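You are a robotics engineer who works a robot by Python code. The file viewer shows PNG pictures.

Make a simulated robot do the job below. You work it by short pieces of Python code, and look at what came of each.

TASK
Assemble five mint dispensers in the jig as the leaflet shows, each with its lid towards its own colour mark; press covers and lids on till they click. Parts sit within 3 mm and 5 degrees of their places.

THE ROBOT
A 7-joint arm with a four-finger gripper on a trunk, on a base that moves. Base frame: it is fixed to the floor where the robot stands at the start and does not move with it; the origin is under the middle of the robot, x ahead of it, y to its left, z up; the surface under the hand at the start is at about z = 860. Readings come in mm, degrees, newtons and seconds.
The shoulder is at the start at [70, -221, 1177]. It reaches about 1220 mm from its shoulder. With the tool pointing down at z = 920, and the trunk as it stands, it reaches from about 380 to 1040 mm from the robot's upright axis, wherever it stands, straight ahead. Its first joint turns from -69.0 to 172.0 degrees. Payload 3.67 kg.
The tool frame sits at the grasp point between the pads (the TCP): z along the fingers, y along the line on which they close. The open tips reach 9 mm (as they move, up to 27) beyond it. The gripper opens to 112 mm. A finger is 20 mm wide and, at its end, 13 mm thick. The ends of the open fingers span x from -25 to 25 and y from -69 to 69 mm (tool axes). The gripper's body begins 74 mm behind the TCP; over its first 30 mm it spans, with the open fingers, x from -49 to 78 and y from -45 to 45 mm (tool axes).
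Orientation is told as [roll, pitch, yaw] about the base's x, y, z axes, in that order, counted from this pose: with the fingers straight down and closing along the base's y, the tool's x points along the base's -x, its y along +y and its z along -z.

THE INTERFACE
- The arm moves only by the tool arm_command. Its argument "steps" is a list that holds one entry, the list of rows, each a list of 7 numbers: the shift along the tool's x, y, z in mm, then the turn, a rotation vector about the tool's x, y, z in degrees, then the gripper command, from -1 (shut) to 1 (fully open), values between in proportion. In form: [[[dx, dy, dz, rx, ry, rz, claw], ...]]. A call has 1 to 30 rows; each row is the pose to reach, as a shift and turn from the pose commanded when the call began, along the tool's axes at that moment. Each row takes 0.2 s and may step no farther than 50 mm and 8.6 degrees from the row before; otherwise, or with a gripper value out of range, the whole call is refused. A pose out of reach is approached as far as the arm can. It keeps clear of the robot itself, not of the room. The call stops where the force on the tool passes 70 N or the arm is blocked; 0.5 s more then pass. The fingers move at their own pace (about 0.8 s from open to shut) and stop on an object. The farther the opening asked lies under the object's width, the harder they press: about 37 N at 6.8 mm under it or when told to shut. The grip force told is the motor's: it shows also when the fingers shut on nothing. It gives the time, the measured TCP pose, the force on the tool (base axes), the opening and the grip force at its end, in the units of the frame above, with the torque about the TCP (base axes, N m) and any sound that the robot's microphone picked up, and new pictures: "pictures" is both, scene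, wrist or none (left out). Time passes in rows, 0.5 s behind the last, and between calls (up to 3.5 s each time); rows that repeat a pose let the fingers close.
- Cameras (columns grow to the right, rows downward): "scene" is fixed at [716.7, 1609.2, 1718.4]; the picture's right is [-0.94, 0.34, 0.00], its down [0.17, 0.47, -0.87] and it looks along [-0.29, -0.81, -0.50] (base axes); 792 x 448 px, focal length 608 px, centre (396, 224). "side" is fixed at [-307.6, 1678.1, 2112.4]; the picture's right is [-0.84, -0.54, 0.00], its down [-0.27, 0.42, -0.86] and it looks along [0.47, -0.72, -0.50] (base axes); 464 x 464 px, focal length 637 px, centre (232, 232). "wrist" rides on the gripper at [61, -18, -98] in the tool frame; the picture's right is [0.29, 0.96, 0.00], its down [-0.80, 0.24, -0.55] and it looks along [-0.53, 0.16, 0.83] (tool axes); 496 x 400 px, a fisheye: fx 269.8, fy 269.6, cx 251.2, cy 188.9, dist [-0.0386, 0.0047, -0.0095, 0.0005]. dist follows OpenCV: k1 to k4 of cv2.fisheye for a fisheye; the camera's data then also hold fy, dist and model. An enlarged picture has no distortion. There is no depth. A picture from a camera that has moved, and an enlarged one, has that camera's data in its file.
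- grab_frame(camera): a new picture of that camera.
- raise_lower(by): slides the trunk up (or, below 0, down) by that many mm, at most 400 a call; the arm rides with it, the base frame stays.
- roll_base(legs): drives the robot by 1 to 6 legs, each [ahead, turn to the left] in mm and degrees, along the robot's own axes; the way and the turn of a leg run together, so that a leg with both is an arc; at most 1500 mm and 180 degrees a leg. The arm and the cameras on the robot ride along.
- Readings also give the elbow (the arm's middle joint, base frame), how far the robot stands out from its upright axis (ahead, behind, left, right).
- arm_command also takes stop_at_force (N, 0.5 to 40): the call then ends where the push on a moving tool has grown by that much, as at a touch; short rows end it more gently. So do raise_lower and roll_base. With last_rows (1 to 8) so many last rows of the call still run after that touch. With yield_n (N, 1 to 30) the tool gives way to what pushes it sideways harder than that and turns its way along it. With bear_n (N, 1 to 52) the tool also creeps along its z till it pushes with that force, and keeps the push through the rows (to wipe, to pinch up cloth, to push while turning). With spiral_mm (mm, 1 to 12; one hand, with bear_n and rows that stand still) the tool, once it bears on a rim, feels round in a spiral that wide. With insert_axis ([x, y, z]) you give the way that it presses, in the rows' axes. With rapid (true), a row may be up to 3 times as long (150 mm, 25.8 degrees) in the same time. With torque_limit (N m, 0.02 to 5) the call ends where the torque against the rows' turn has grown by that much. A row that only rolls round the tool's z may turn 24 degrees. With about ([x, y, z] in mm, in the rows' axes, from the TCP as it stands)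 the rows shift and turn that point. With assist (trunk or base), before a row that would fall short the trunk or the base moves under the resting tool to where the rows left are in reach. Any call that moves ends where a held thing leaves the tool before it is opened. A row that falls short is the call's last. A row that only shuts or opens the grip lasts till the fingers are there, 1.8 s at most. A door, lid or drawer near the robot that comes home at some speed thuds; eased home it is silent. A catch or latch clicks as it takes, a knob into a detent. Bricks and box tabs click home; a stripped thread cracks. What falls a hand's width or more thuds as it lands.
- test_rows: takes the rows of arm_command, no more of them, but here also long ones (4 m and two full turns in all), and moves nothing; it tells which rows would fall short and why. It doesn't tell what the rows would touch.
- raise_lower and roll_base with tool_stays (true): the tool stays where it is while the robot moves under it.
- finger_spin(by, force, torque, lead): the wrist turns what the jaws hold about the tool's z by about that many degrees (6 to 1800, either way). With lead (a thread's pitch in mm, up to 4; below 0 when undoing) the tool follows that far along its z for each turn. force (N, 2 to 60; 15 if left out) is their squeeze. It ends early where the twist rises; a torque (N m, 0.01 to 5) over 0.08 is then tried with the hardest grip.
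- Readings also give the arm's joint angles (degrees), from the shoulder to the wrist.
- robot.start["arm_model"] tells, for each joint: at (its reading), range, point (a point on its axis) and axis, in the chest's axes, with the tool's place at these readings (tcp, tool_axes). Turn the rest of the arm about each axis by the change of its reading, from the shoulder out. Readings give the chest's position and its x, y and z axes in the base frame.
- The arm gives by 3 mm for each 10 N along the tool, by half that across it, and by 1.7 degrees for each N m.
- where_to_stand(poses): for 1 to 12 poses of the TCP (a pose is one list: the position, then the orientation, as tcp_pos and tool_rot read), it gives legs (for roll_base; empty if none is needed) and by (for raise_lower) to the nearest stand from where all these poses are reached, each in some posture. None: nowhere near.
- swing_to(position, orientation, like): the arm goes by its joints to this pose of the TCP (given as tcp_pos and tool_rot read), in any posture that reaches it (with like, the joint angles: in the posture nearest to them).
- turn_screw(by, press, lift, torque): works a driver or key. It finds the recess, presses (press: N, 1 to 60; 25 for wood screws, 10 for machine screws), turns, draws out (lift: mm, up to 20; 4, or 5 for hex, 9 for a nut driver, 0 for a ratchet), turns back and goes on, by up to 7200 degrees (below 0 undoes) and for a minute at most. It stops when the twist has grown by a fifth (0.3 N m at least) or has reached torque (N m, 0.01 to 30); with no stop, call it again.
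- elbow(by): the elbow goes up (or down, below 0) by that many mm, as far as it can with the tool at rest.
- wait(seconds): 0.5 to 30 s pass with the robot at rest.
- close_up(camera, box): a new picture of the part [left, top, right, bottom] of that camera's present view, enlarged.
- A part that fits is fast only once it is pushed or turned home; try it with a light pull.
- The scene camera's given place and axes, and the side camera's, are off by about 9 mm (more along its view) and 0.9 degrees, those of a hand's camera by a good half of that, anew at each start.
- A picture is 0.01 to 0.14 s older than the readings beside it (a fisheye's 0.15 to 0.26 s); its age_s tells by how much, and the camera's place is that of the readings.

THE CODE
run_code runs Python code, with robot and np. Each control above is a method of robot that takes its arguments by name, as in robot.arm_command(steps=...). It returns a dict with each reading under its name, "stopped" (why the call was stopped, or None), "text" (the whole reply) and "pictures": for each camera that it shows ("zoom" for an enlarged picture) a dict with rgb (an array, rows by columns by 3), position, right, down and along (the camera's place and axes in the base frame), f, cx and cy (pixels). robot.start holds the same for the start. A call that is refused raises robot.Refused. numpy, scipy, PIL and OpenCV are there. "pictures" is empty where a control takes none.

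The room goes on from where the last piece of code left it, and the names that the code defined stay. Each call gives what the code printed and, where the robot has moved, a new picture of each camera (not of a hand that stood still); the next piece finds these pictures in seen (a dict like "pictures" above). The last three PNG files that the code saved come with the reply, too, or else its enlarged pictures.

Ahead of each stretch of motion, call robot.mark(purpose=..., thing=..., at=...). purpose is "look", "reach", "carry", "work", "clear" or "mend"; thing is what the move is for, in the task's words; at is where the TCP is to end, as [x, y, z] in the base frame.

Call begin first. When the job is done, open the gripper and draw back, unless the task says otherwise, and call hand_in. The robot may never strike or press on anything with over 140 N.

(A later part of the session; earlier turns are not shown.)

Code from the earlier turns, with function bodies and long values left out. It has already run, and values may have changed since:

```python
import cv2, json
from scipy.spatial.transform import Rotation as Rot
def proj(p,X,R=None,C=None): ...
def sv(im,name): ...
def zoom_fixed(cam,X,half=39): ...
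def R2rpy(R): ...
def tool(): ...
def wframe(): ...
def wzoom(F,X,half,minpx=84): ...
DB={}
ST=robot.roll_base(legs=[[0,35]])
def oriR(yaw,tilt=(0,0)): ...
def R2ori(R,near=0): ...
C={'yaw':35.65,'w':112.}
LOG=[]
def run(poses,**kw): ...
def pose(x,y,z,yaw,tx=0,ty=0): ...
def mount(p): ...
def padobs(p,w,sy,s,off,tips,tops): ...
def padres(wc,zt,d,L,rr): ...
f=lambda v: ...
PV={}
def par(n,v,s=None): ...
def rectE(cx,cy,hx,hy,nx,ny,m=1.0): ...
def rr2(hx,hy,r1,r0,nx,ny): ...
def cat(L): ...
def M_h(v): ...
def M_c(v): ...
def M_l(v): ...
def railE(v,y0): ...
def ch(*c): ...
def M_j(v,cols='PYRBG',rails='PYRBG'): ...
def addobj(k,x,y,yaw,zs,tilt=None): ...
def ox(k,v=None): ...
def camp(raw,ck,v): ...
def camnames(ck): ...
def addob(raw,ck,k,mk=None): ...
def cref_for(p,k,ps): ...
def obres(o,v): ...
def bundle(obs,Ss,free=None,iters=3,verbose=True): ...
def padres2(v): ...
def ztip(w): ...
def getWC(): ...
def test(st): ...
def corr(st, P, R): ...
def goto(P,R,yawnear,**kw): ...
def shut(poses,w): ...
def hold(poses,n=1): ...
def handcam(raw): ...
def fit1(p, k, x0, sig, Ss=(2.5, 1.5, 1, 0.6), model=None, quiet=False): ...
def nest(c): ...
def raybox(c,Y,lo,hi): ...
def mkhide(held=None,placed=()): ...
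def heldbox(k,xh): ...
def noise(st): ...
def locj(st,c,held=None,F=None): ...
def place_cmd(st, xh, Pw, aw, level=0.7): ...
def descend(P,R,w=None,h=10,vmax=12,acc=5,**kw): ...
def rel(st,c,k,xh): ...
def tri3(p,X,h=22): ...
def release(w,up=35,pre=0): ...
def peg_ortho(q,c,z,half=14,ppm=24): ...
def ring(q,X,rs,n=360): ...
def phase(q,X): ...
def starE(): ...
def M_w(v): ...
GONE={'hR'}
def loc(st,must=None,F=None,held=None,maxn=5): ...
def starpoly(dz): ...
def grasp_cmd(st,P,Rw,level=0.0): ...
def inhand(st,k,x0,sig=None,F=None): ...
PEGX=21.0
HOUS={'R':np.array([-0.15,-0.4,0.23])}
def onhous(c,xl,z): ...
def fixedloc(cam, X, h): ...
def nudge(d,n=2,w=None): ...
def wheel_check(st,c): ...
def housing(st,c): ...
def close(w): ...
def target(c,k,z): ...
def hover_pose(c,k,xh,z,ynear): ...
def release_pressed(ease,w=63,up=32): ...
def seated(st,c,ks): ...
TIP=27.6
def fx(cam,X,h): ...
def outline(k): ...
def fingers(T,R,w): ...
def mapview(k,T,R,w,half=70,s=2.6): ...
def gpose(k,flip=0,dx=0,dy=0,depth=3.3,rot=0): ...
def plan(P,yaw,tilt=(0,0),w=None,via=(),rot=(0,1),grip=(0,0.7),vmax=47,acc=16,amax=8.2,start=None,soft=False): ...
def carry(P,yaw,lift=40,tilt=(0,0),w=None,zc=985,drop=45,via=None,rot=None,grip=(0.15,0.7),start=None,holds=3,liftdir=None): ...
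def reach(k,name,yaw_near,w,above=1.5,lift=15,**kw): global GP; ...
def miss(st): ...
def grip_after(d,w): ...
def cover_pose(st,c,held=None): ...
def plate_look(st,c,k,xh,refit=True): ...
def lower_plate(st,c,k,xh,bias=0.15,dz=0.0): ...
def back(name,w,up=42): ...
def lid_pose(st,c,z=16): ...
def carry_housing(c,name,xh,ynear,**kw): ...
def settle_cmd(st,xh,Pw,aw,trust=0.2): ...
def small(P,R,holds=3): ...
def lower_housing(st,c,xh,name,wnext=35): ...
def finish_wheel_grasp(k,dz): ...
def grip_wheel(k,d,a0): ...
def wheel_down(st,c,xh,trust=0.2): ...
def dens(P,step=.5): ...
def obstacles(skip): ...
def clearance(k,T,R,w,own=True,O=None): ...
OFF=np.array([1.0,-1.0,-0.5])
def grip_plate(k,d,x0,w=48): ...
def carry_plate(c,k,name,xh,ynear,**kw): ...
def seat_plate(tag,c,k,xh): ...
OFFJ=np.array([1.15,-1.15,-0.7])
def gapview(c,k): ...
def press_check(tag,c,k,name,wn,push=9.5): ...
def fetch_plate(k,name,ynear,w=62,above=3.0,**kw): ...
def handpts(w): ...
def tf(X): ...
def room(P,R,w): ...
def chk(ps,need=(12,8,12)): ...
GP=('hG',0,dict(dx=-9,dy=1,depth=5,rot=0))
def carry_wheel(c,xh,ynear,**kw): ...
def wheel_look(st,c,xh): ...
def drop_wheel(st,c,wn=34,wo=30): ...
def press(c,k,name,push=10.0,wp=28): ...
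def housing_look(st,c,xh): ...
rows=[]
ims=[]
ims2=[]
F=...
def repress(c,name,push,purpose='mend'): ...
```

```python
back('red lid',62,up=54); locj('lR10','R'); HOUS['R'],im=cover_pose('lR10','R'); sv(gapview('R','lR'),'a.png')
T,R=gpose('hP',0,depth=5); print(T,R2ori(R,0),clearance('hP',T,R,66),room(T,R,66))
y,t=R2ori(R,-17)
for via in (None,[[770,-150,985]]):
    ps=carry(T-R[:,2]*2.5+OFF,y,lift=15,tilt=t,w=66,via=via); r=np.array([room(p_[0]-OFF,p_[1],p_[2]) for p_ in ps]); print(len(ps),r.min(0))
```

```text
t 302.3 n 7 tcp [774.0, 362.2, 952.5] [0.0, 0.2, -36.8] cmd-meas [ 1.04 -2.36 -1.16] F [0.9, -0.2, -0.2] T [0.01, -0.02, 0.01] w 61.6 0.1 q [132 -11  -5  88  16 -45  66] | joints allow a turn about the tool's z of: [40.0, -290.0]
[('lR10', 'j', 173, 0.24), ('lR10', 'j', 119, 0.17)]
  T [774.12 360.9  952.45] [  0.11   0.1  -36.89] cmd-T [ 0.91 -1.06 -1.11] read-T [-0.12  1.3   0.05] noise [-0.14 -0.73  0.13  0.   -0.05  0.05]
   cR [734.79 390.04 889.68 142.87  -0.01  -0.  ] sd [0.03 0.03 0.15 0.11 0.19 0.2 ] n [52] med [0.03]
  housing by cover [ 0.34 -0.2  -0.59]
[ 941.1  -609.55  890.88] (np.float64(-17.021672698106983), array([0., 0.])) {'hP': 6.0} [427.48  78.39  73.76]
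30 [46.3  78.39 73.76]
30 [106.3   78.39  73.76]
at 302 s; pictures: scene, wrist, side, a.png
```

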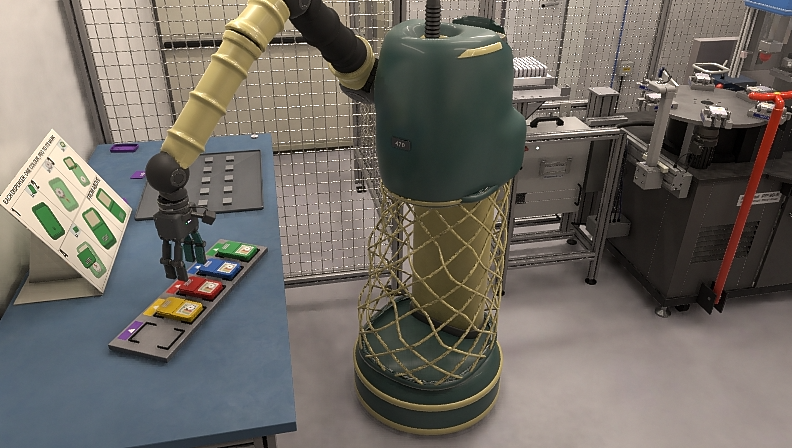

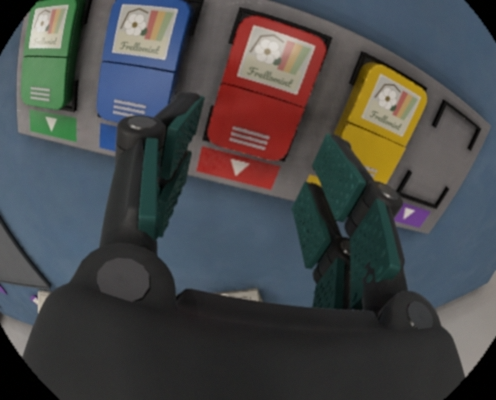

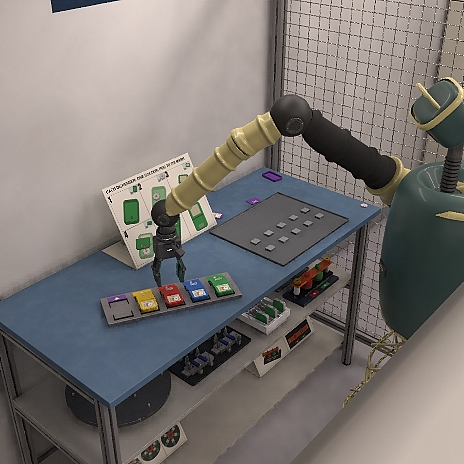

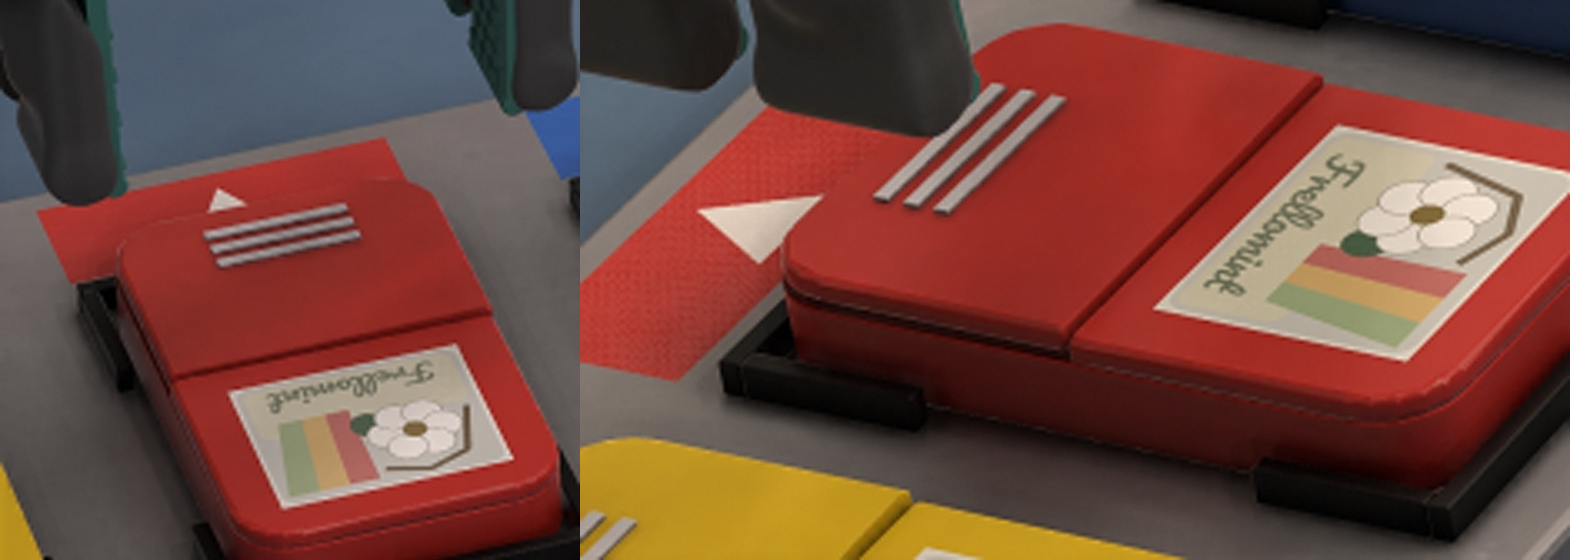

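```python
reach('hP','purple housing',-17,66,above=3.0,depth=5.0,via=[[790,-150,980]])
d,p=miss('hPa'); sv(tri3(p,ox('hP')[:3],20),'a.png')
```

```text
grasp [ 941.1  -609.55  890.88] -17.021672698106983 [0. 0.]
  room: leaflet, wall, fence [91.71 78.39 73.76] rows 30
t 309.3 n 30 tcp [936.8, -647.6, 915.5] [-0.6, -2.8, -20.2] cmd-meas [0. 0. 0.] F [-1.0, 0.0, 0.0] T [-0.03, 0.0, 0.0] w 65.5 0.0 q [159  53 -53  72 -13 -48  -5] | mean force: [-0.15, -0.27, 0.18] joints allow a turn about the tool's z of: [210.0, -170.0] stops so far: 1 stopped in row 30: the arm was blocked; the commanded pose is now the measured one
[('hPa', 'hP', 72, 0.2)]
  T [ 939.42 -649.08  914.82] [ -0.47  -2.98 -20.09] cmd-T [-2.62  1.48  0.68] read-T [-2.62  1.48  0.68] noise [ 2.32 -1.25 -1.94 -0.04 -0.03  0.01] sd [0.18 0.2  0.16]
  miss (hand axes) [-10.    38.28 -23.94] rot [0.55 2.96 3.03]
   hP [ 941.03 -609.52  870.2   -17.26   -0.24   -0.23] sd [0.08 0.08 0.18 0.14 0.59 0.62] n [72] med [0.16]
  free fit - map [-0.07  0.04  0.02 -0.19 -0.24 -0.23]
at 309 s; pictures: scene, wrist, side, a.png
```

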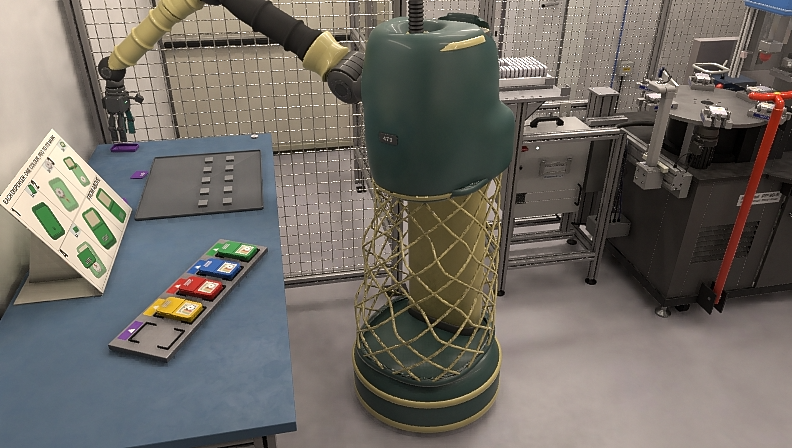

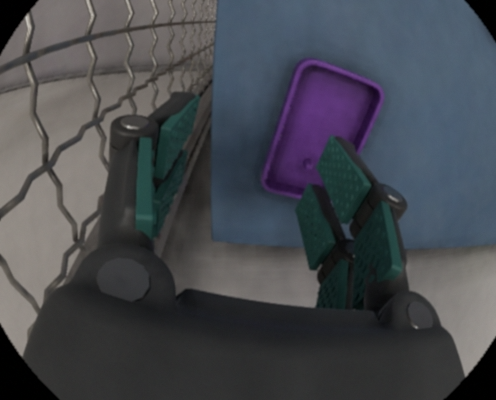

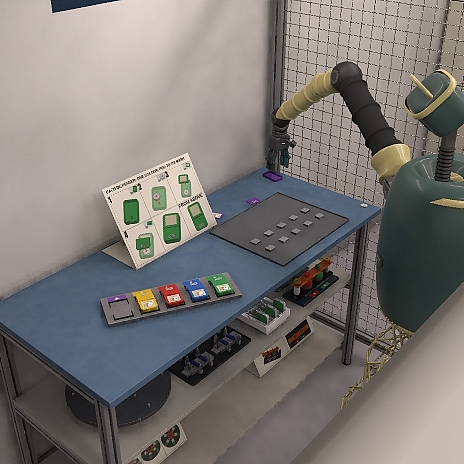

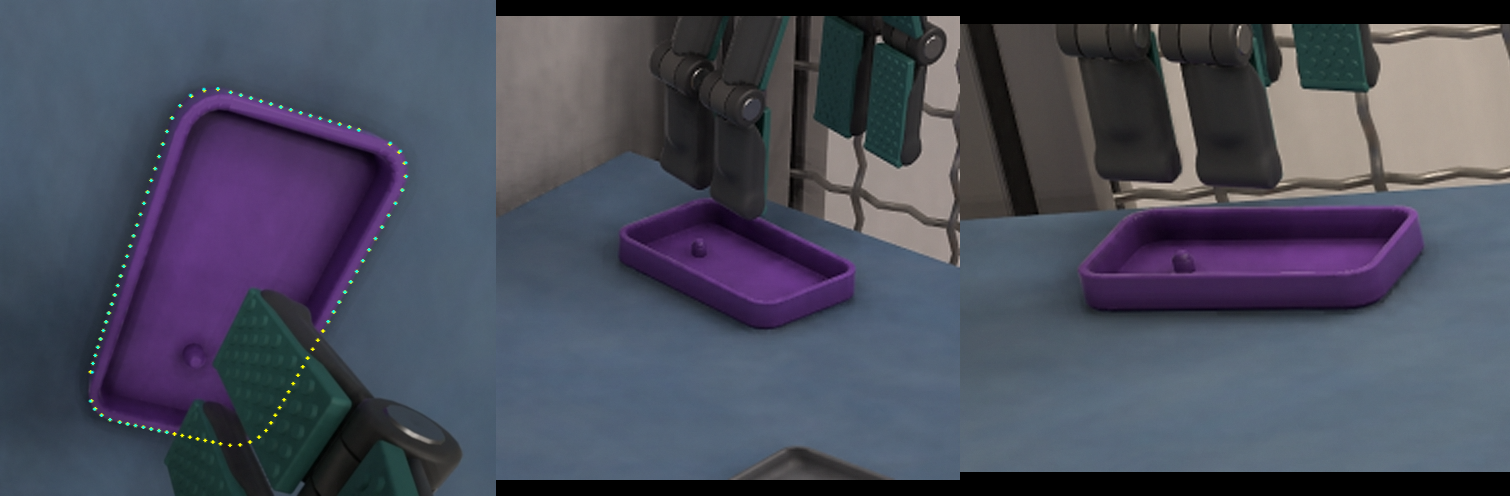

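```python
print(ST['text']); print(LOG[-2])
a=robot.close_up(camera='scene',box=[40,0,340,170])['pictures']['zoom']['rgb']; b=robot.close_up(camera='side',box=[240,50,420,230])['pictures']['zoom']['rgb']
c_=robot.close_up(camera='scene',box=[300,280,580,440])['pictures']['zoom']['rgb']
sv(np.hstack([a,b[:448]]),'a.png'); sv(c_,'b.png')
```

```text
clock: 309.3
tcp_pos: [936.8, -647.6, 915.5]
tool_rot: [-0.6, -2.8, -20.2]
force: [-1.0, 0.0, 0.0]
mean force: [-0.15, -0.27, 0.18]
ft_torque: [-0.03, 0.0, 0.0]
grip_width: 65.5
grasp_force: 0.0
joint angles: [158.7, 53.3, -53.0, 72.2, -13.4, -47.7, -4.7]
elbow: [539.2, -423.3, 1438.8]
joints allow a turn about the tool's z of: [210.0, -170.0]
trunk travel left (down, up): [-626.0, 214.0]
robot x, y, heading: [2.8, -2.5, 35.4]
stands out: [445.0, 280.0, 301.0, 1130.0]
chest position: [27.6, -39.1, 1181.8]
chest axes: [[0.8131, 0.5821, 0.0002], [-0.5816, 0.8124, 0.0408], [0.0236, -0.0332, 0.9992]]
stops so far: 1
stopped in row 30: the arm was blocked; the commanded pose is now the measured one
clock: 302.3
tcp_pos: [774.0, 362.2, 952.5]
tool_rot: [0.0, 0.2, -36.8]
force: [0.9, -0.2, -0.2]
ft_torque: [0.01, -0.02, 0.01]
grip_width: 61.6
grasp_force: 0.1
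joint angles: [131.6, -10.7, -4.9, 87.8, 15.6, -44.9, 66.1]
elbow: [459.5, 172.4, 1487.9]
joints allow a turn about the tool's z of: [40.0, -290.0]
trunk travel left (down, up): [-625.0, 215.0]
robot x, y, heading: [2.8, -2.4, 35.4]
stands out: [899.0, 280.0, 300.0, 300.0]
chest position: [-0.2, 1.2, 1175.9]
chest axes: [[0.8133, 0.5818, -0.0004], [-0.5818, 0.8133, 0.0002], [0.0004, 0.0, 1.0]]
at 309 s; pictures: a.png, b.png
```

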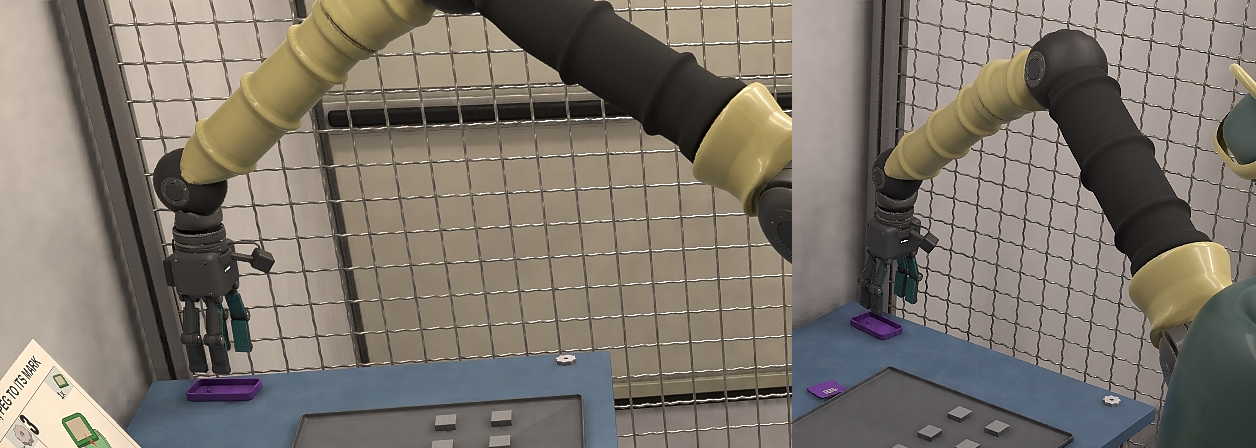

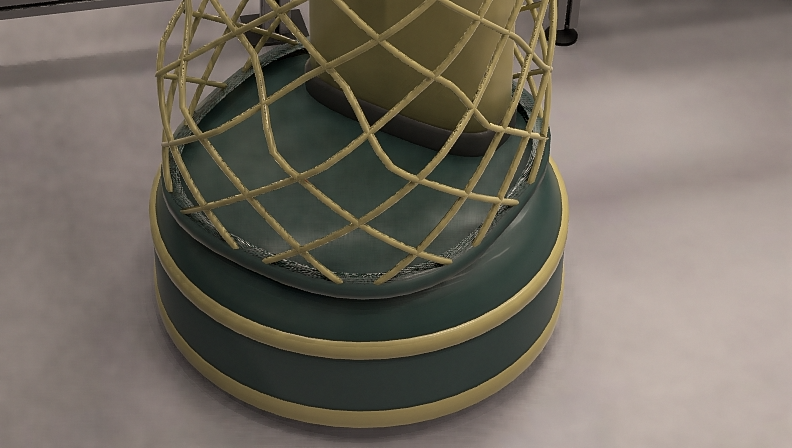

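```python
r=robot.wait(seconds=0.5); print(r['text'])
for i,t in enumerate(LOG):
    L={l.split(':')[0]:l.split(':',1)[1] for l in t.split('\n') if ':' in l}
    if 'chest axes' in L:
        ax=np.array(eval(L['chest axes'])); so=eval(L['stands out'])
        if abs(ax[1][2])>0.002 or so[3]>750: print(i,L['clock'],L['tcp_pos'],so,L['chest position'],np.degrees(ax[1][2]).round(2),np.degrees(ax[0][2]).round(2))
```

```text
clock: 309.8
tcp_pos: [935.4, -645.1, 914.0]
tool_rot: [-0.6, -2.5, -20.0]
force: [-0.1, 0.0, -0.8]
mean force: [0.15, 0.08, 0.03]
ft_torque: [0.03, 0.0, 0.0]
grip_width: 65.5
grasp_force: 0.1
joint angles: [158.4, 53.5, -52.7, 72.2, -13.5, -47.9, -4.8]
elbow: [540.6, -420.2, 1434.4]
trunk travel left (down, up): [-626.0, 214.0]
robot x, y, heading: [2.8, -2.4, 35.4]
stands out: [447.0, 280.0, 301.0, 1128.0]
chest position: [27.0, -37.9, 1181.4]
chest axes: [[0.8134, 0.5817, -0.0005], [-0.5812, 0.8128, 0.0395], [0.0234, -0.0318, 0.9992]]
stops so far: 1
6  22.4  [615.1, -547.1, 906.2] [300.0, 280.0, 300.0, 866.0]  [1.1, -0.5, 1177.0] 0.05 -0.01
7  25.0  [616.5, -549.8, 890.0] [298.0, 280.0, 300.0, 870.0]  [1.0, -0.3, 1177.1] 0.03 -0.01
12  39.3  [469.1, -505.8, 903.8] [280.0, 280.0, 300.0, 751.0]  [-0.7, -0.2, 1177.8] 0.04 0.01
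32  88.8  [915.7, -439.7, 891.2] [560.0, 280.0, 300.0, 960.0]  [5.5, -9.3, 1178.7] 0.54 -0.02
33  90.2  [914.7, -437.8, 892.7] [559.0, 280.0, 300.0, 957.0]  [9.7, -13.4, 1179.1] 0.79 -0.01
38  107.2  [828.2, -321.9, 899.9] [557.0, 280.0, 300.0, 814.0]  [-0.5, -1.3, 1176.5] 0.04 -0.01
39  108.4  [827.3, -320.6, 893.1] [556.0, 280.0, 300.0, 813.0]  [-0.5, -1.3, 1176.5] 0.05 -0.01
40  109.5  [827.6, -321.0, 893.3] [556.0, 280.0, 300.0, 814.0]  [-0.6, -1.2, 1176.6] 0.04 -0.01
52  140.7  [770.3, -320.2, 893.8] [502.0, 280.0, 300.0, 776.0]  [0.5, -1.0, 1178.7] 0.04 -0.01
53  141.8  [770.1, -319.5, 891.0] [502.0, 280.0, 300.0, 775.0]  [0.5, -1.0, 1178.7] 0.04 -0.01
54  142.6  [770.4, -320.0, 891.2] [502.0, 280.0, 300.0, 776.0]  [0.4, -1.0, 1178.7] 0.03 -0.01
59  160.8  [1009.4, -386.4, 918.9] [666.0, 280.0, 301.0, 967.0]  [13.0, -15.6, 1180.3] 0.97 -0.02
60  164.1  [1034.2, -389.9, 891.0] [681.0, 280.0, 301.0, 984.0]  [12.9, -18.6, 1181.6] 1.09 -0.02
61  165.0  [1033.9, -389.6, 891.5] [681.0, 280.0, 301.0, 984.0]  [12.3, -17.7, 1180.5] 1.01 -0.01
87  229.9  [801.6, -607.5, 892.2] [356.0, 280.0, 301.0, 1024.0]  [11.7, -17.5, 1178.8] 1.0 -0.01
88  232.0  [800.1, -607.5, 893.0] [352.0, 280.0, 301.0, 1023.0]  [11.8, -18.0, 1178.8] 1.02 -0.01
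99  262.3  [889.6, -264.6, 899.2] [682.0, 280.0, 300.0, 842.0]  [1.5, -0.8, 1176.5] 0.05 -0.02
100  263.4  [890.6, -264.4, 896.1] [681.0, 280.0, 300.0, 842.0]  [1.4, -0.8, 1176.5] 0.05 -0.02
101  264.3  [890.8, -264.8, 896.2] [681.0, 280.0, 300.0, 843.0]  [1.2, -0.6, 1176.5] 0.03 -0.01
117  309.3  [936.8, -647.6, 915.5] [445.0, 280.0, 301.0, 1130.0]  [27.6, -39.1, 1181.8] 2.34 0.01
at 310 s; pictures: scene, wrist, side
```

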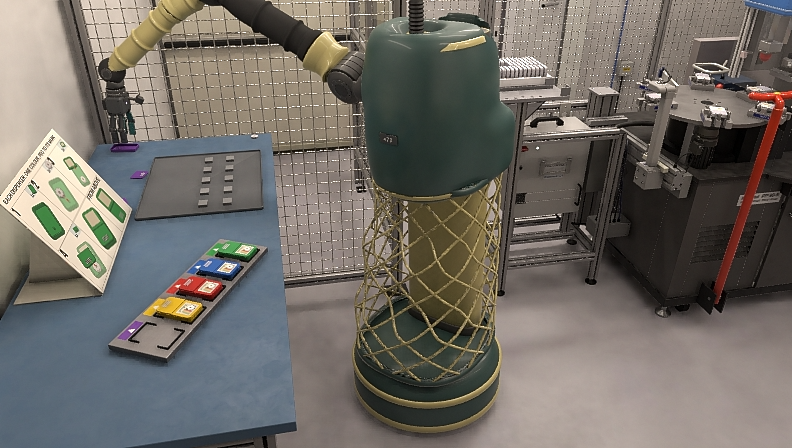

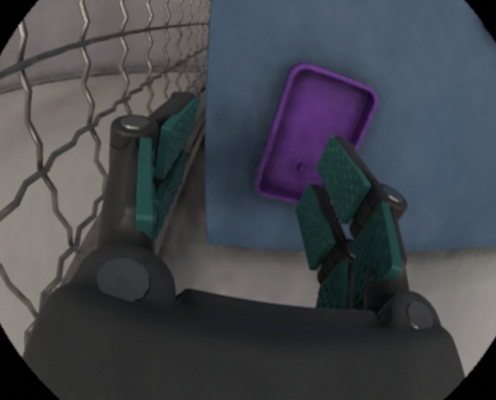

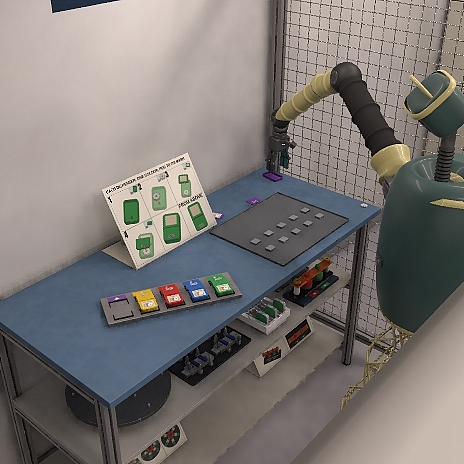

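```python
ST=r; LOG.append(r['text'])
P1,R1=tool(); OFFR=np.array([1.3,-1.1,-1.3]); CMD=[P1+OFFR*0.5,R1]; C['yaw']=R2ori(R1,-20)[0]
SYNC=[]
def resync(add=True,show=True):
    global CMD
    if add: SYNC.append([CMD[0].copy(),CMD[1].copy(),*tool()])
    c0=CMD[0].copy(); A=[];b=[]
    for Pb,Rb,Pr,Rr in SYNC:
        v=Pb-c0; K=np.array([[0,-v[2],v[1]],[v[2],0,-v[0]],[-v[1],v[0],0]])
        A.append(np.c_[np.eye(3),-K*np.pi/180]/0.9); b.append((Pr+OFFR-Pb)/0.9)
        W=np.diag([1/.15,1/.15,1/.25]); A.append(np.c_[np.zeros((3,3)),W]); b.append(W@Rot.from_matrix(Rr@Rb.T).as_rotvec(degrees=True))
    x=np.linalg.lstsq(np.vstack(A),np.concatenate(b),rcond=None)[0]; E_=Rot.from_rotvec(x[3:],degrees=True).as_matrix()
    for s in SYNC: s[0]=c0+E_@(s[0]-c0)+x[:3]; s[1]=E_@s[1]
    CMD=[c0+x[:3],E_@CMD[1]]; C['yaw']=R2ori(CMD[1],C['yaw'])[0]
    if show: print('  resync',x,'n',len(SYNC))
def lean(): print('  lean',np.degrees(ST['chest axes'][1][2]).round(2))
Tg,Rg=gpose(GP[0],GP[1],**GP[2])
ps=hold(plan(Tg+OFF+[0,0,22],R2ori(Rg,-17)[0],(0,0),68,vmax=7,acc=2.2,amax=1.5),4); chk(ps)
robot.mark(purpose='mend',thing='purple housing',at=list(map(float,Tg))); run(ps); lean(); resync(); d,p=miss('hPb'); sv(tri3(p,ox('hP')[:3],20),'a.png')
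```

```text
  room: leaflet, wall, fence [426.47  78.38  39.46] rows 12
t 312.2 n 12 tcp [934.8, -600.3, 904.1] [0.5, 1.2, -16.4] cmd-meas [  7.3  -10.25   8.28] F [-0.2, -0.5, 0.6] T [0.03, -0.03, -0.01] w 68.1 0.0 q [156  54 -48  73 -14 -51  -5] | mean force: [-0.17, 0.43, -0.19] joints allow a turn about the tool's z of: [210.0, -180.0] stops so far: 1
  lean 1.98
  resync [-6.    9.15 -9.58  0.82  1.01  0.67] n 1
[('hPb', 'hP', 69, 0.34)]
  T [ 936.19 -599.57  902.32] [  0.59   1.14 -16.4 ] cmd-T [-0.09 -1.83  0.48] read-T [-1.39 -0.73  1.78] noise [ 0.58  0.56 -0.98  0.02  0.01  0.13] sd [0.16 0.18 0.16]
  miss (hand axes) [  7.63  -8.09 -11.44] rot [-0.59 -1.14 -0.77]
   hP [ 941.07 -609.54  870.11  -17.5    -0.33   -0.16] sd [0.06 0.08 0.2  0.1  0.4  0.28] n [69] med [0.09]
  free fit - map [-0.03  0.02 -0.07 -0.32 -0.33 -0.16]
at 312 s; pictures: scene, wrist, side, a.png
```

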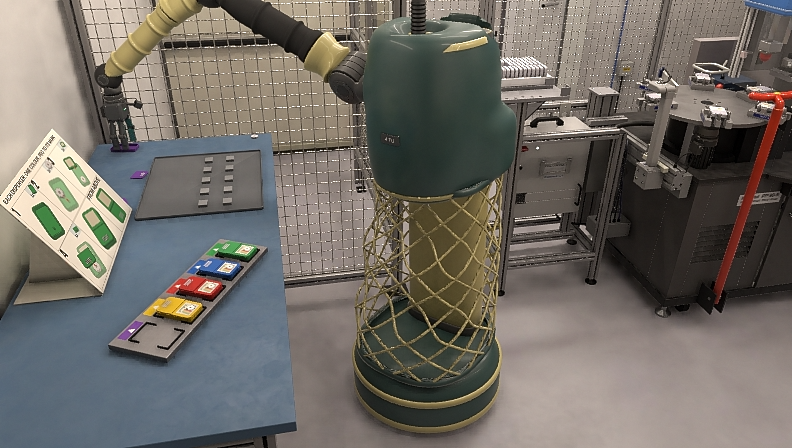

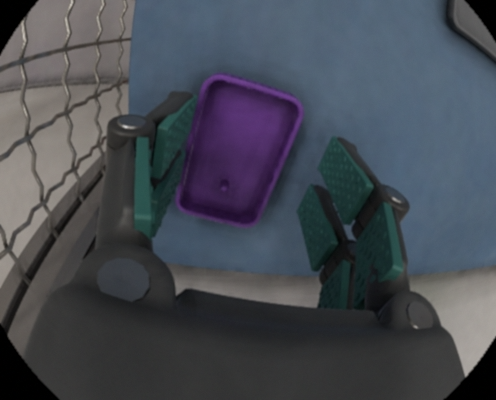

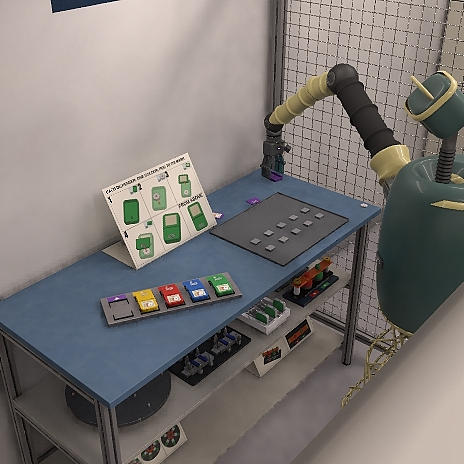

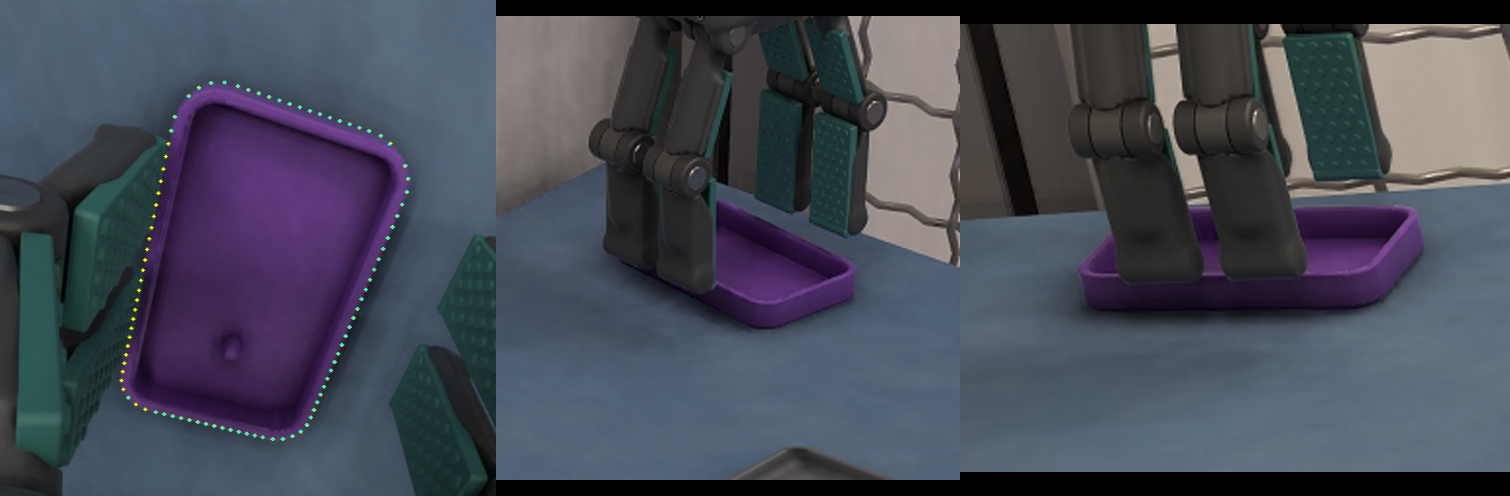

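```python
r=robot.wait(seconds=0.5); print(r['tcp_pos'],r['tool_rot'],np.degrees(r['chest axes'][1][2]).round(2)); 
if np.linalg.norm(np.array(r['tcp_pos'])-ST['tcp_pos'])<2.5:
    ST=r; resync()
    Tg,Rg=gpose(GP[0],GP[1],**GP[2])
    ps=hold(plan(Tg+OFF+[0,0,10],R2ori(Rg,-17)[0],(0,0),68,vmax=3,acc=1.2,amax=.6),3); chk(ps)
    robot.mark(purpose='reach',thing='purple housing',at=list(map(float,Tg))); run(ps); lean(); resync(); d,p=miss('hPc'); sv(tri3(p,ox('hP')[:3],20),'a.png')
```

```text
[935.0, -600.1, 904.1] [0.5, 1.2, -16.4] 1.94
  resync [ 0.1  0.1  0.   0.  -0.   0. ] n 2
  room: leaflet, wall, fence [419.33  78.36  72.71] rows 9
t 314.6 n 9 tcp [942.6, -608.1, 901.7] [0.0, -0.2, -17.0] cmd-meas [-0.51 -2.46 -1.32] F [-0.4, 0.3, -0.4] T [-0.03, 0.01, -0.01] w 68.1 0.1 q [155  54 -48  72 -14 -50  -5] | mean force: [0.33, -0.11, 0.08] joints allow a turn about the tool's z of: [210.0, -180.0] stops so far: 1
  lean 1.93
  resync [ 0.61  0.46  0.01 -0.02 -0.06  0.07] n 3
[('hPc', 'hP', 96, 0.29)]
  T [ 943.61 -606.4   899.89] [  0.15  -0.08 -16.93] cmd-T [-0.9 -3.7  0.5] read-T [-1.01 -1.7   1.81] noise [ 2.01  1.14 -0.84  0.03 -0.03  0.12] sd [0.16 0.17 0.14]
  miss (hand axes) [-1.47 -3.77 -9.02] rot [-0.15  0.08 -0.33]
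   hP [ 941.04 -609.55  870.18  -17.49   -0.28   -0.07] sd [0.06 0.05 0.16 0.09 0.37 0.31] n [96] med [0.09]
  free fit - map [-0.04  0.02  0.   -0.24 -0.28 -0.07]
at 315 s; pictures: scene, wrist, side, a.png
```

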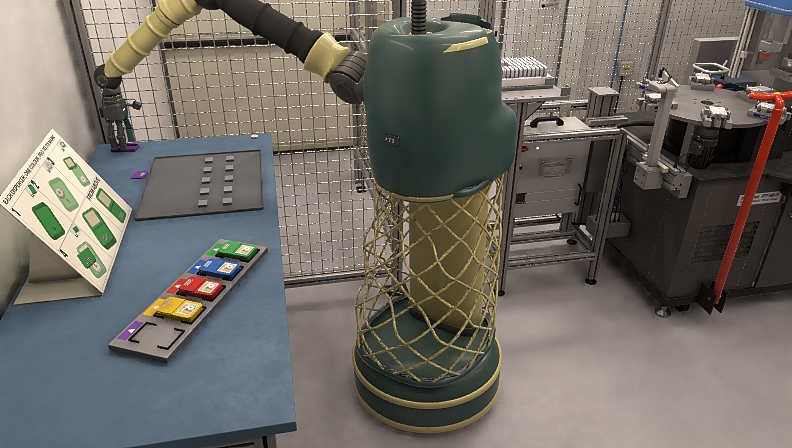

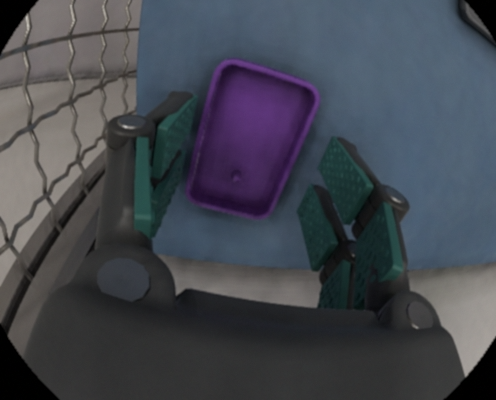

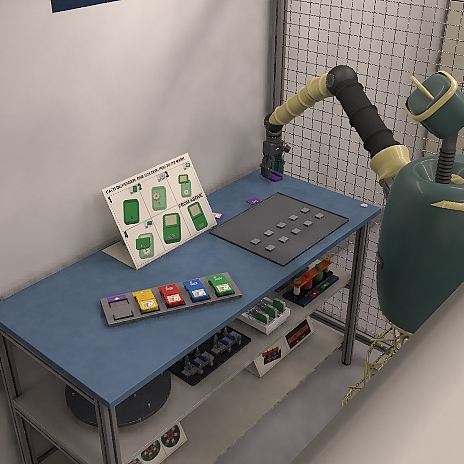

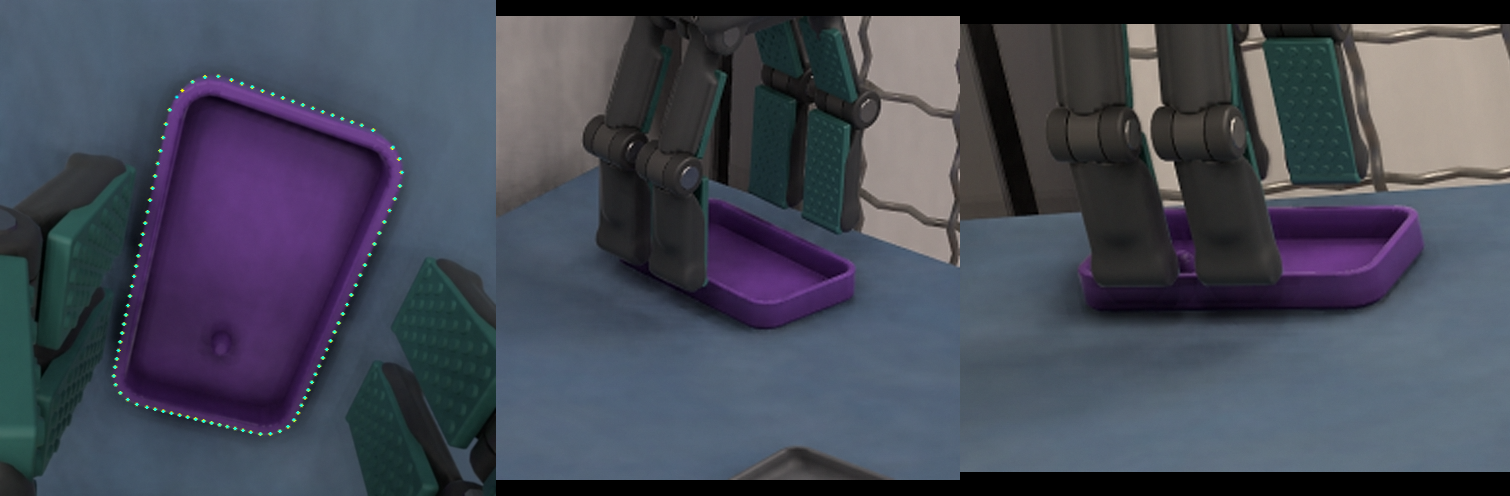

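```python
dd=np.r_[d[:2]*.7,d[2]+0.6]; P0c=CMD[0].copy(); yw=C['yaw']
run([(P0c+dd*[min(1,1.6*f),min(1,1.6*f),f],CMD[1],68,yw) for f in(.12,.35,.6,.82,.95,1,1,1)]); lean(); resync(); d,p=miss('hPd')
if np.linalg.norm(d[:2])<3 and abs(d[2])<1.6:
    run(close(49)); GONE.add('hP'); resync(); xh,im,p=inhand('hPe','hP',[0,0,-21,0,0,0]); p=dict(p); p['rgb']=im
sv(tri3(p,ox('hP')[:3],20),'a.png')
```

```text
t 316.3 n 8 tcp [941.5, -610.7, 893.2] [0.0, -0.2, -17.0] cmd-meas [-0.56 -1.62 -1.23] F [0.1, -0.6, -0.5] T [0.02, 0.03, 0.0] w 67.5 0.1 q [155  55 -48  72 -14 -50  -5] | mean force: [-0.13, -0.14, 0.51] joints allow a turn about the tool's z of: [210.0, -180.0] stops so far: 1
  lean 1.94
  resync [ 0.47  0.13 -0.02 -0.01 -0.03  0.03] n 4
[('hPd', 'hP', 96, 0.21)]
  T [ 942.73 -608.07  891.99] [  0.17  -0.12 -16.89] cmd-T [-1.32 -4.12 -0.04] read-T [-1.23 -2.63  1.21] noise [ 1.75  1.12 -0.79  0.04 -0.02  0.07] sd [0.15 0.16 0.14]
  miss (hand axes) [-1.12 -1.92 -1.12] rot [-0.17  0.12 -0.4 ]
   hP [ 941.05 -609.54  870.16  -17.42   -0.27   -0.11] sd [0.06 0.05 0.16 0.1  0.35 0.3 ] n [96] med [0.11]
  free fit - map [-0.04  0.03 -0.02 -0.13 -0.27 -0.11]
t 317.2 n 1 tcp [940.1, -608.5, 893.8] [0.1, -0.1, -17.1] cmd-meas [ 1.31 -3.69 -1.84] F [-0.7, 0.5, 0.4] T [-0.01, 0.0, -0.03] w 53.7 21.4 q [155  55 -48  72 -14 -49  -5] | mean force: [0.21, -0.01, 0.0] joints allow a turn about the tool's z of: [210.0, -180.0] stops so far: 1
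  resync [-0.    0.52  0.11  0.02 -0.01 -0.  ] n 5
   hP [ -1.11  -0.02 -21.79   0.13  -0.47   0.12] sd [0.05 0.08 0.17 0.12 0.34 0.25] n [56] med [0.15]
at 317 s; pictures: scene, wrist, side, a.png
```

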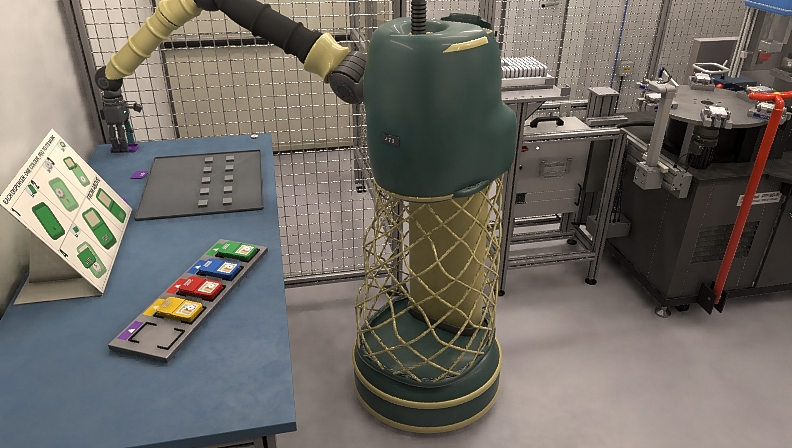

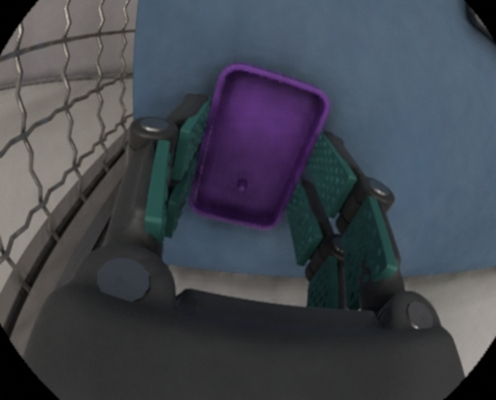

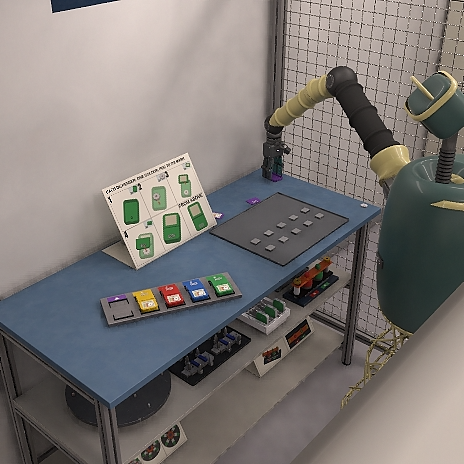

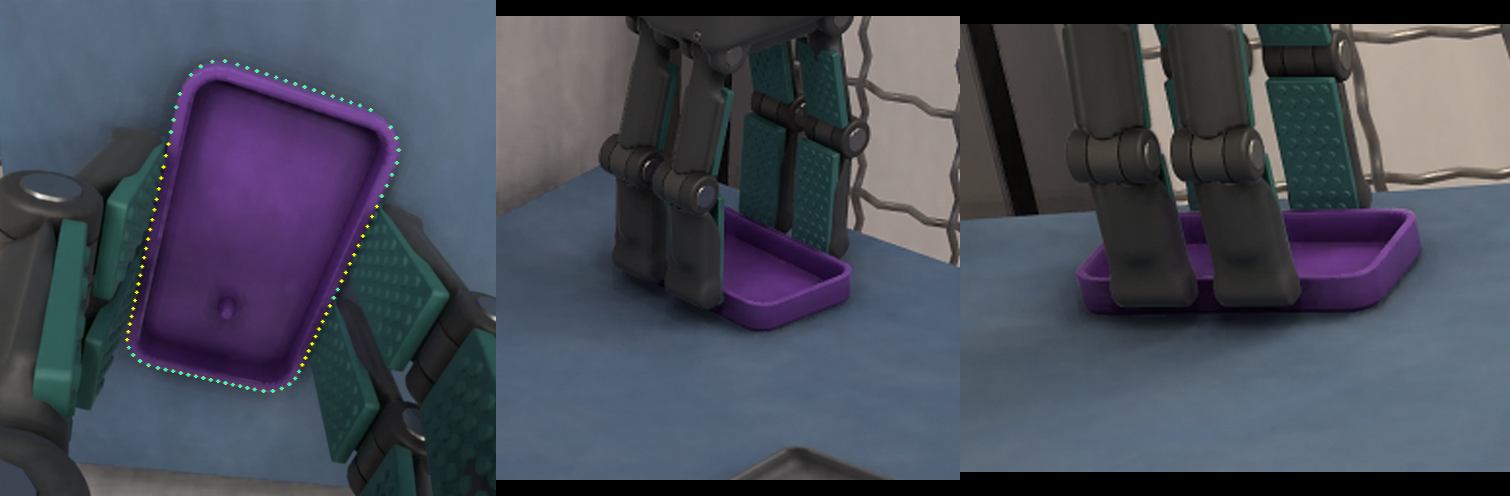

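```python
Pn,an=nest('P'); yw=an-xh[3]; Pe=Pn+[0,0,12.1+35]-pose(0,0,0,yw)[1]@xh[:3]+OFF; p0=CMD[0]
ps=plan(Pe,yw,(0,0),None,via=[p0+[-2,2,22],p0+[-12,18,52],[815,-200,975],[790,230,985],Pe+[-12,-40,22]],rot=(.1,.9),vmax=49.6,acc=10)
print(len(ps)); print(np.array([np.r_[p_[0],p_[3]] for p_ in ps]).round(1)[[0,1,2,3,4,5,8,12,16,20,24,-4,-3,-2,-1]])
chk(ps,need=(40,30,30)); robot.mark(purpose='carry',thing='purple housing',at=list(map(float,Pe-OFF-[0,0,35]))); run(ps); lean()
```

```text
29
[[ 940.6 -610.8  899.8  -17.1]
 [ 937.8 -606.9  916.6  -17.1]
 [ 930.3 -590.8  935.1  -17.1]
 [ 919.3 -556.2  942.7  -17.1]
 [ 905.9 -511.8  948.7  -17.5]
 [ 892.3 -465.7  953.6  -18.5]
 [ 853.3 -326.5  964.7  -21.5]
 [ 817.2 -136.9  975.1  -25.5]
 [ 800.4   55.6  980.8  -29.5]
 [ 801.9  248.8  980.3  -33.5]
 [ 834.3  434.9  964.7  -36.7]
 [ 842.2  468.4  957.9  -36.7]
 [ 848.1  492.   951.   -36.7]
 [ 851.9  506.   945.3  -36.7]
 [ 853.4  511.1  942.7  -36.7]]
  room: leaflet, wall, fence [89.45 79.98 75.5 ] rows 29
t 323.2 n 29 tcp [846.4, 517.1, 942.8] [-0.2, -0.1, -36.3] cmd-meas [ 7.01 -6.04 -0.07] F [0.0, -0.7, 0.3] T [0.0, 0.01, -0.01] w 53.7 21.6 q [114 -15 -10  52  17 -64  73] | joints allow a turn about the tool's z of: [100.0, -270.0] stops so far: 1
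  lean 0.01
at 323 s; pictures: scene, wrist, side
```

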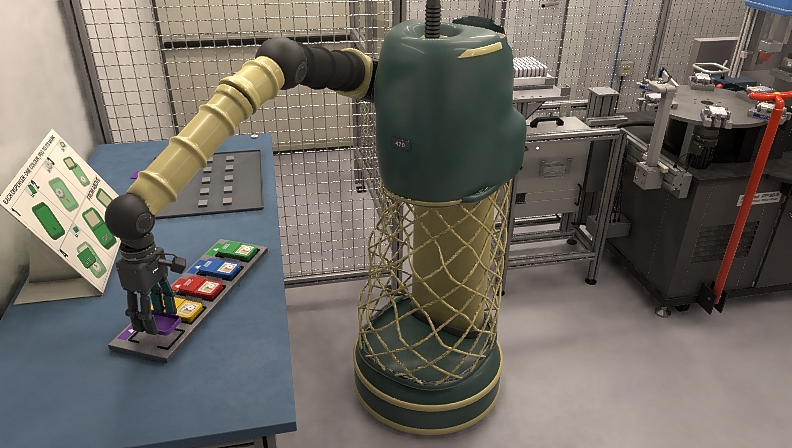

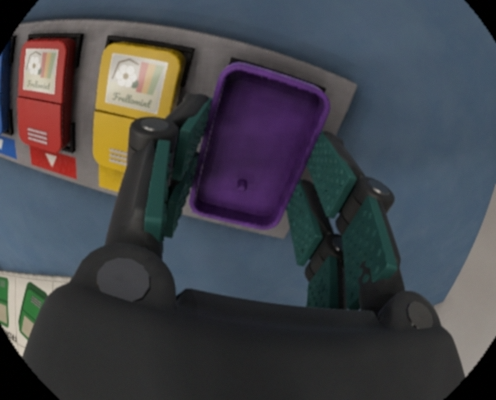

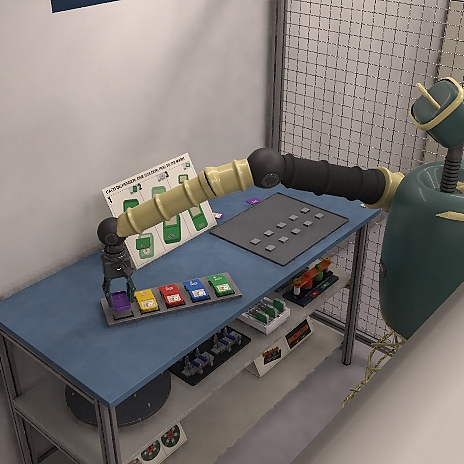

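```python
resync(); print(CMD[0]-ST['tcp_pos'], R2rpy(CMD[1]), ST['tool_rot'])
xh=np.array([-1.11,-0.02,-21.75,0.1,-0.3,0.1]); xh,e=housing_look('nP0','P',xh)
```

```text
resync [-4.69  0.57 -1.16 -0.06  0.    0.23] n 6
[ 2.32 -5.47 -1.23] [ -0.05  -0.03 -36.43] [-0.2, -0.1, -36.3]
   hP [ -1.29  -0.09 -21.89   0.02  -0.43  -0.09] sd [0.05 0.08 0.16 0.12 0.32 0.24] n [56] med [0.04]
[('nP0', 'j', 79, 0.26), ('nP0', 'j', 13, 0.06)]
  T [844.72 512.75 942.71] [ -0.34  -0.16 -36.26] cmd-T [ 4.   -1.12 -1.14] read-T [1.68 4.35 0.09] noise [-1.79 -3.16  1.45 -0.13  0.05 -0.01]
  in nest frame [-6.53 -4.16 46.62 -0.64 -0.06  0.38]
at 323 s; pictures: a.png
```

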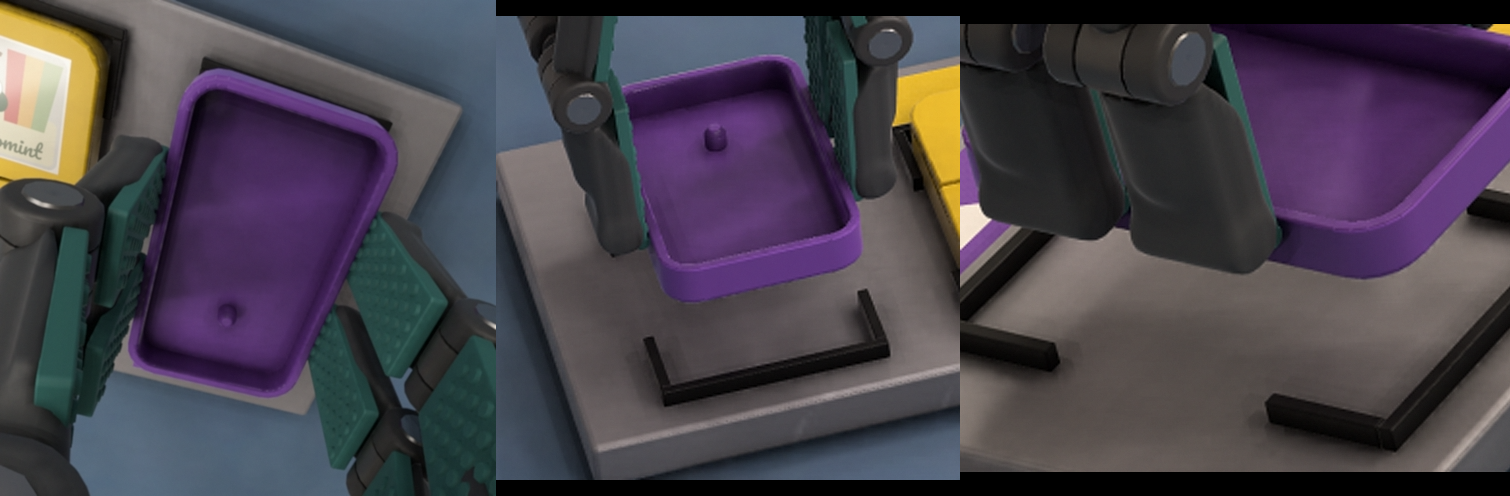

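```python
T,Rt=test('nP0'); CMD=[T+OFFJ,Rot.from_rotvec([0,0,.12],degrees=True).as_matrix()@CMD[1]]; C['yaw']=R2ori(CMD[1],-36)[0]
xh=np.array([-1.2,-0.05,-21.8,0.05,-0.3,0.0]); Pn,an=nest('P'); yw=an-xh[3]
Pe=Pn+[0,0,12.1+7]-pose(0,0,0,yw)[1]@xh[:3]+OFFJ
ps=hold(plan(Pe,yw,(0,0),None,via=[Pe+[0,0,16],Pe+[0,0,8]],rot=(0,.6),vmax=12,acc=6,soft=True),3)
robot.mark(purpose='carry',thing='purple housing',at=list(map(float,Pe-OFFJ-[0,0,7]))); run(ps); xh,e=housing_look('nP1','P',xh)
```

```text
t 324.9 n 8 tcp [853.7, 516.6, 915.6] [-0.1, 0.0, -36.3] cmd-meas [-0.05 -5.72 -1.06] F [0.4, -1.6, -0.2] T [-0.01, -0.05, 0.02] w 53.7 21.7 q [111 -14 -11  50  17 -63  73] | mean force: [-0.13, -0.12, -0.28] joints allow a turn about the tool's z of: [110.0, -270.0] stops so far: 1
   hP [ -1.3   -0.11 -21.91   0.07  -0.33  -0.14] sd [0.05 0.09 0.17 0.13 0.43 0.24] n [42] med [0.09]
[('nP1', 'j', 83, 0.14), ('nP1', 'j', 35, 0.16)]
  T [853.54 516.02 915.16] [ -0.14  -0.07 -36.32] cmd-T [ 0.12 -5.13 -0.62] read-T [0.16 0.58 0.44] noise [-0.73 -0.2  -0.77  0.03  0.01  0.1 ]
  in nest frame [-1.51  3.76 19.02 -0.44 -0.07  0.26]
at 325 s; pictures: scene, wrist, side, a.png
```

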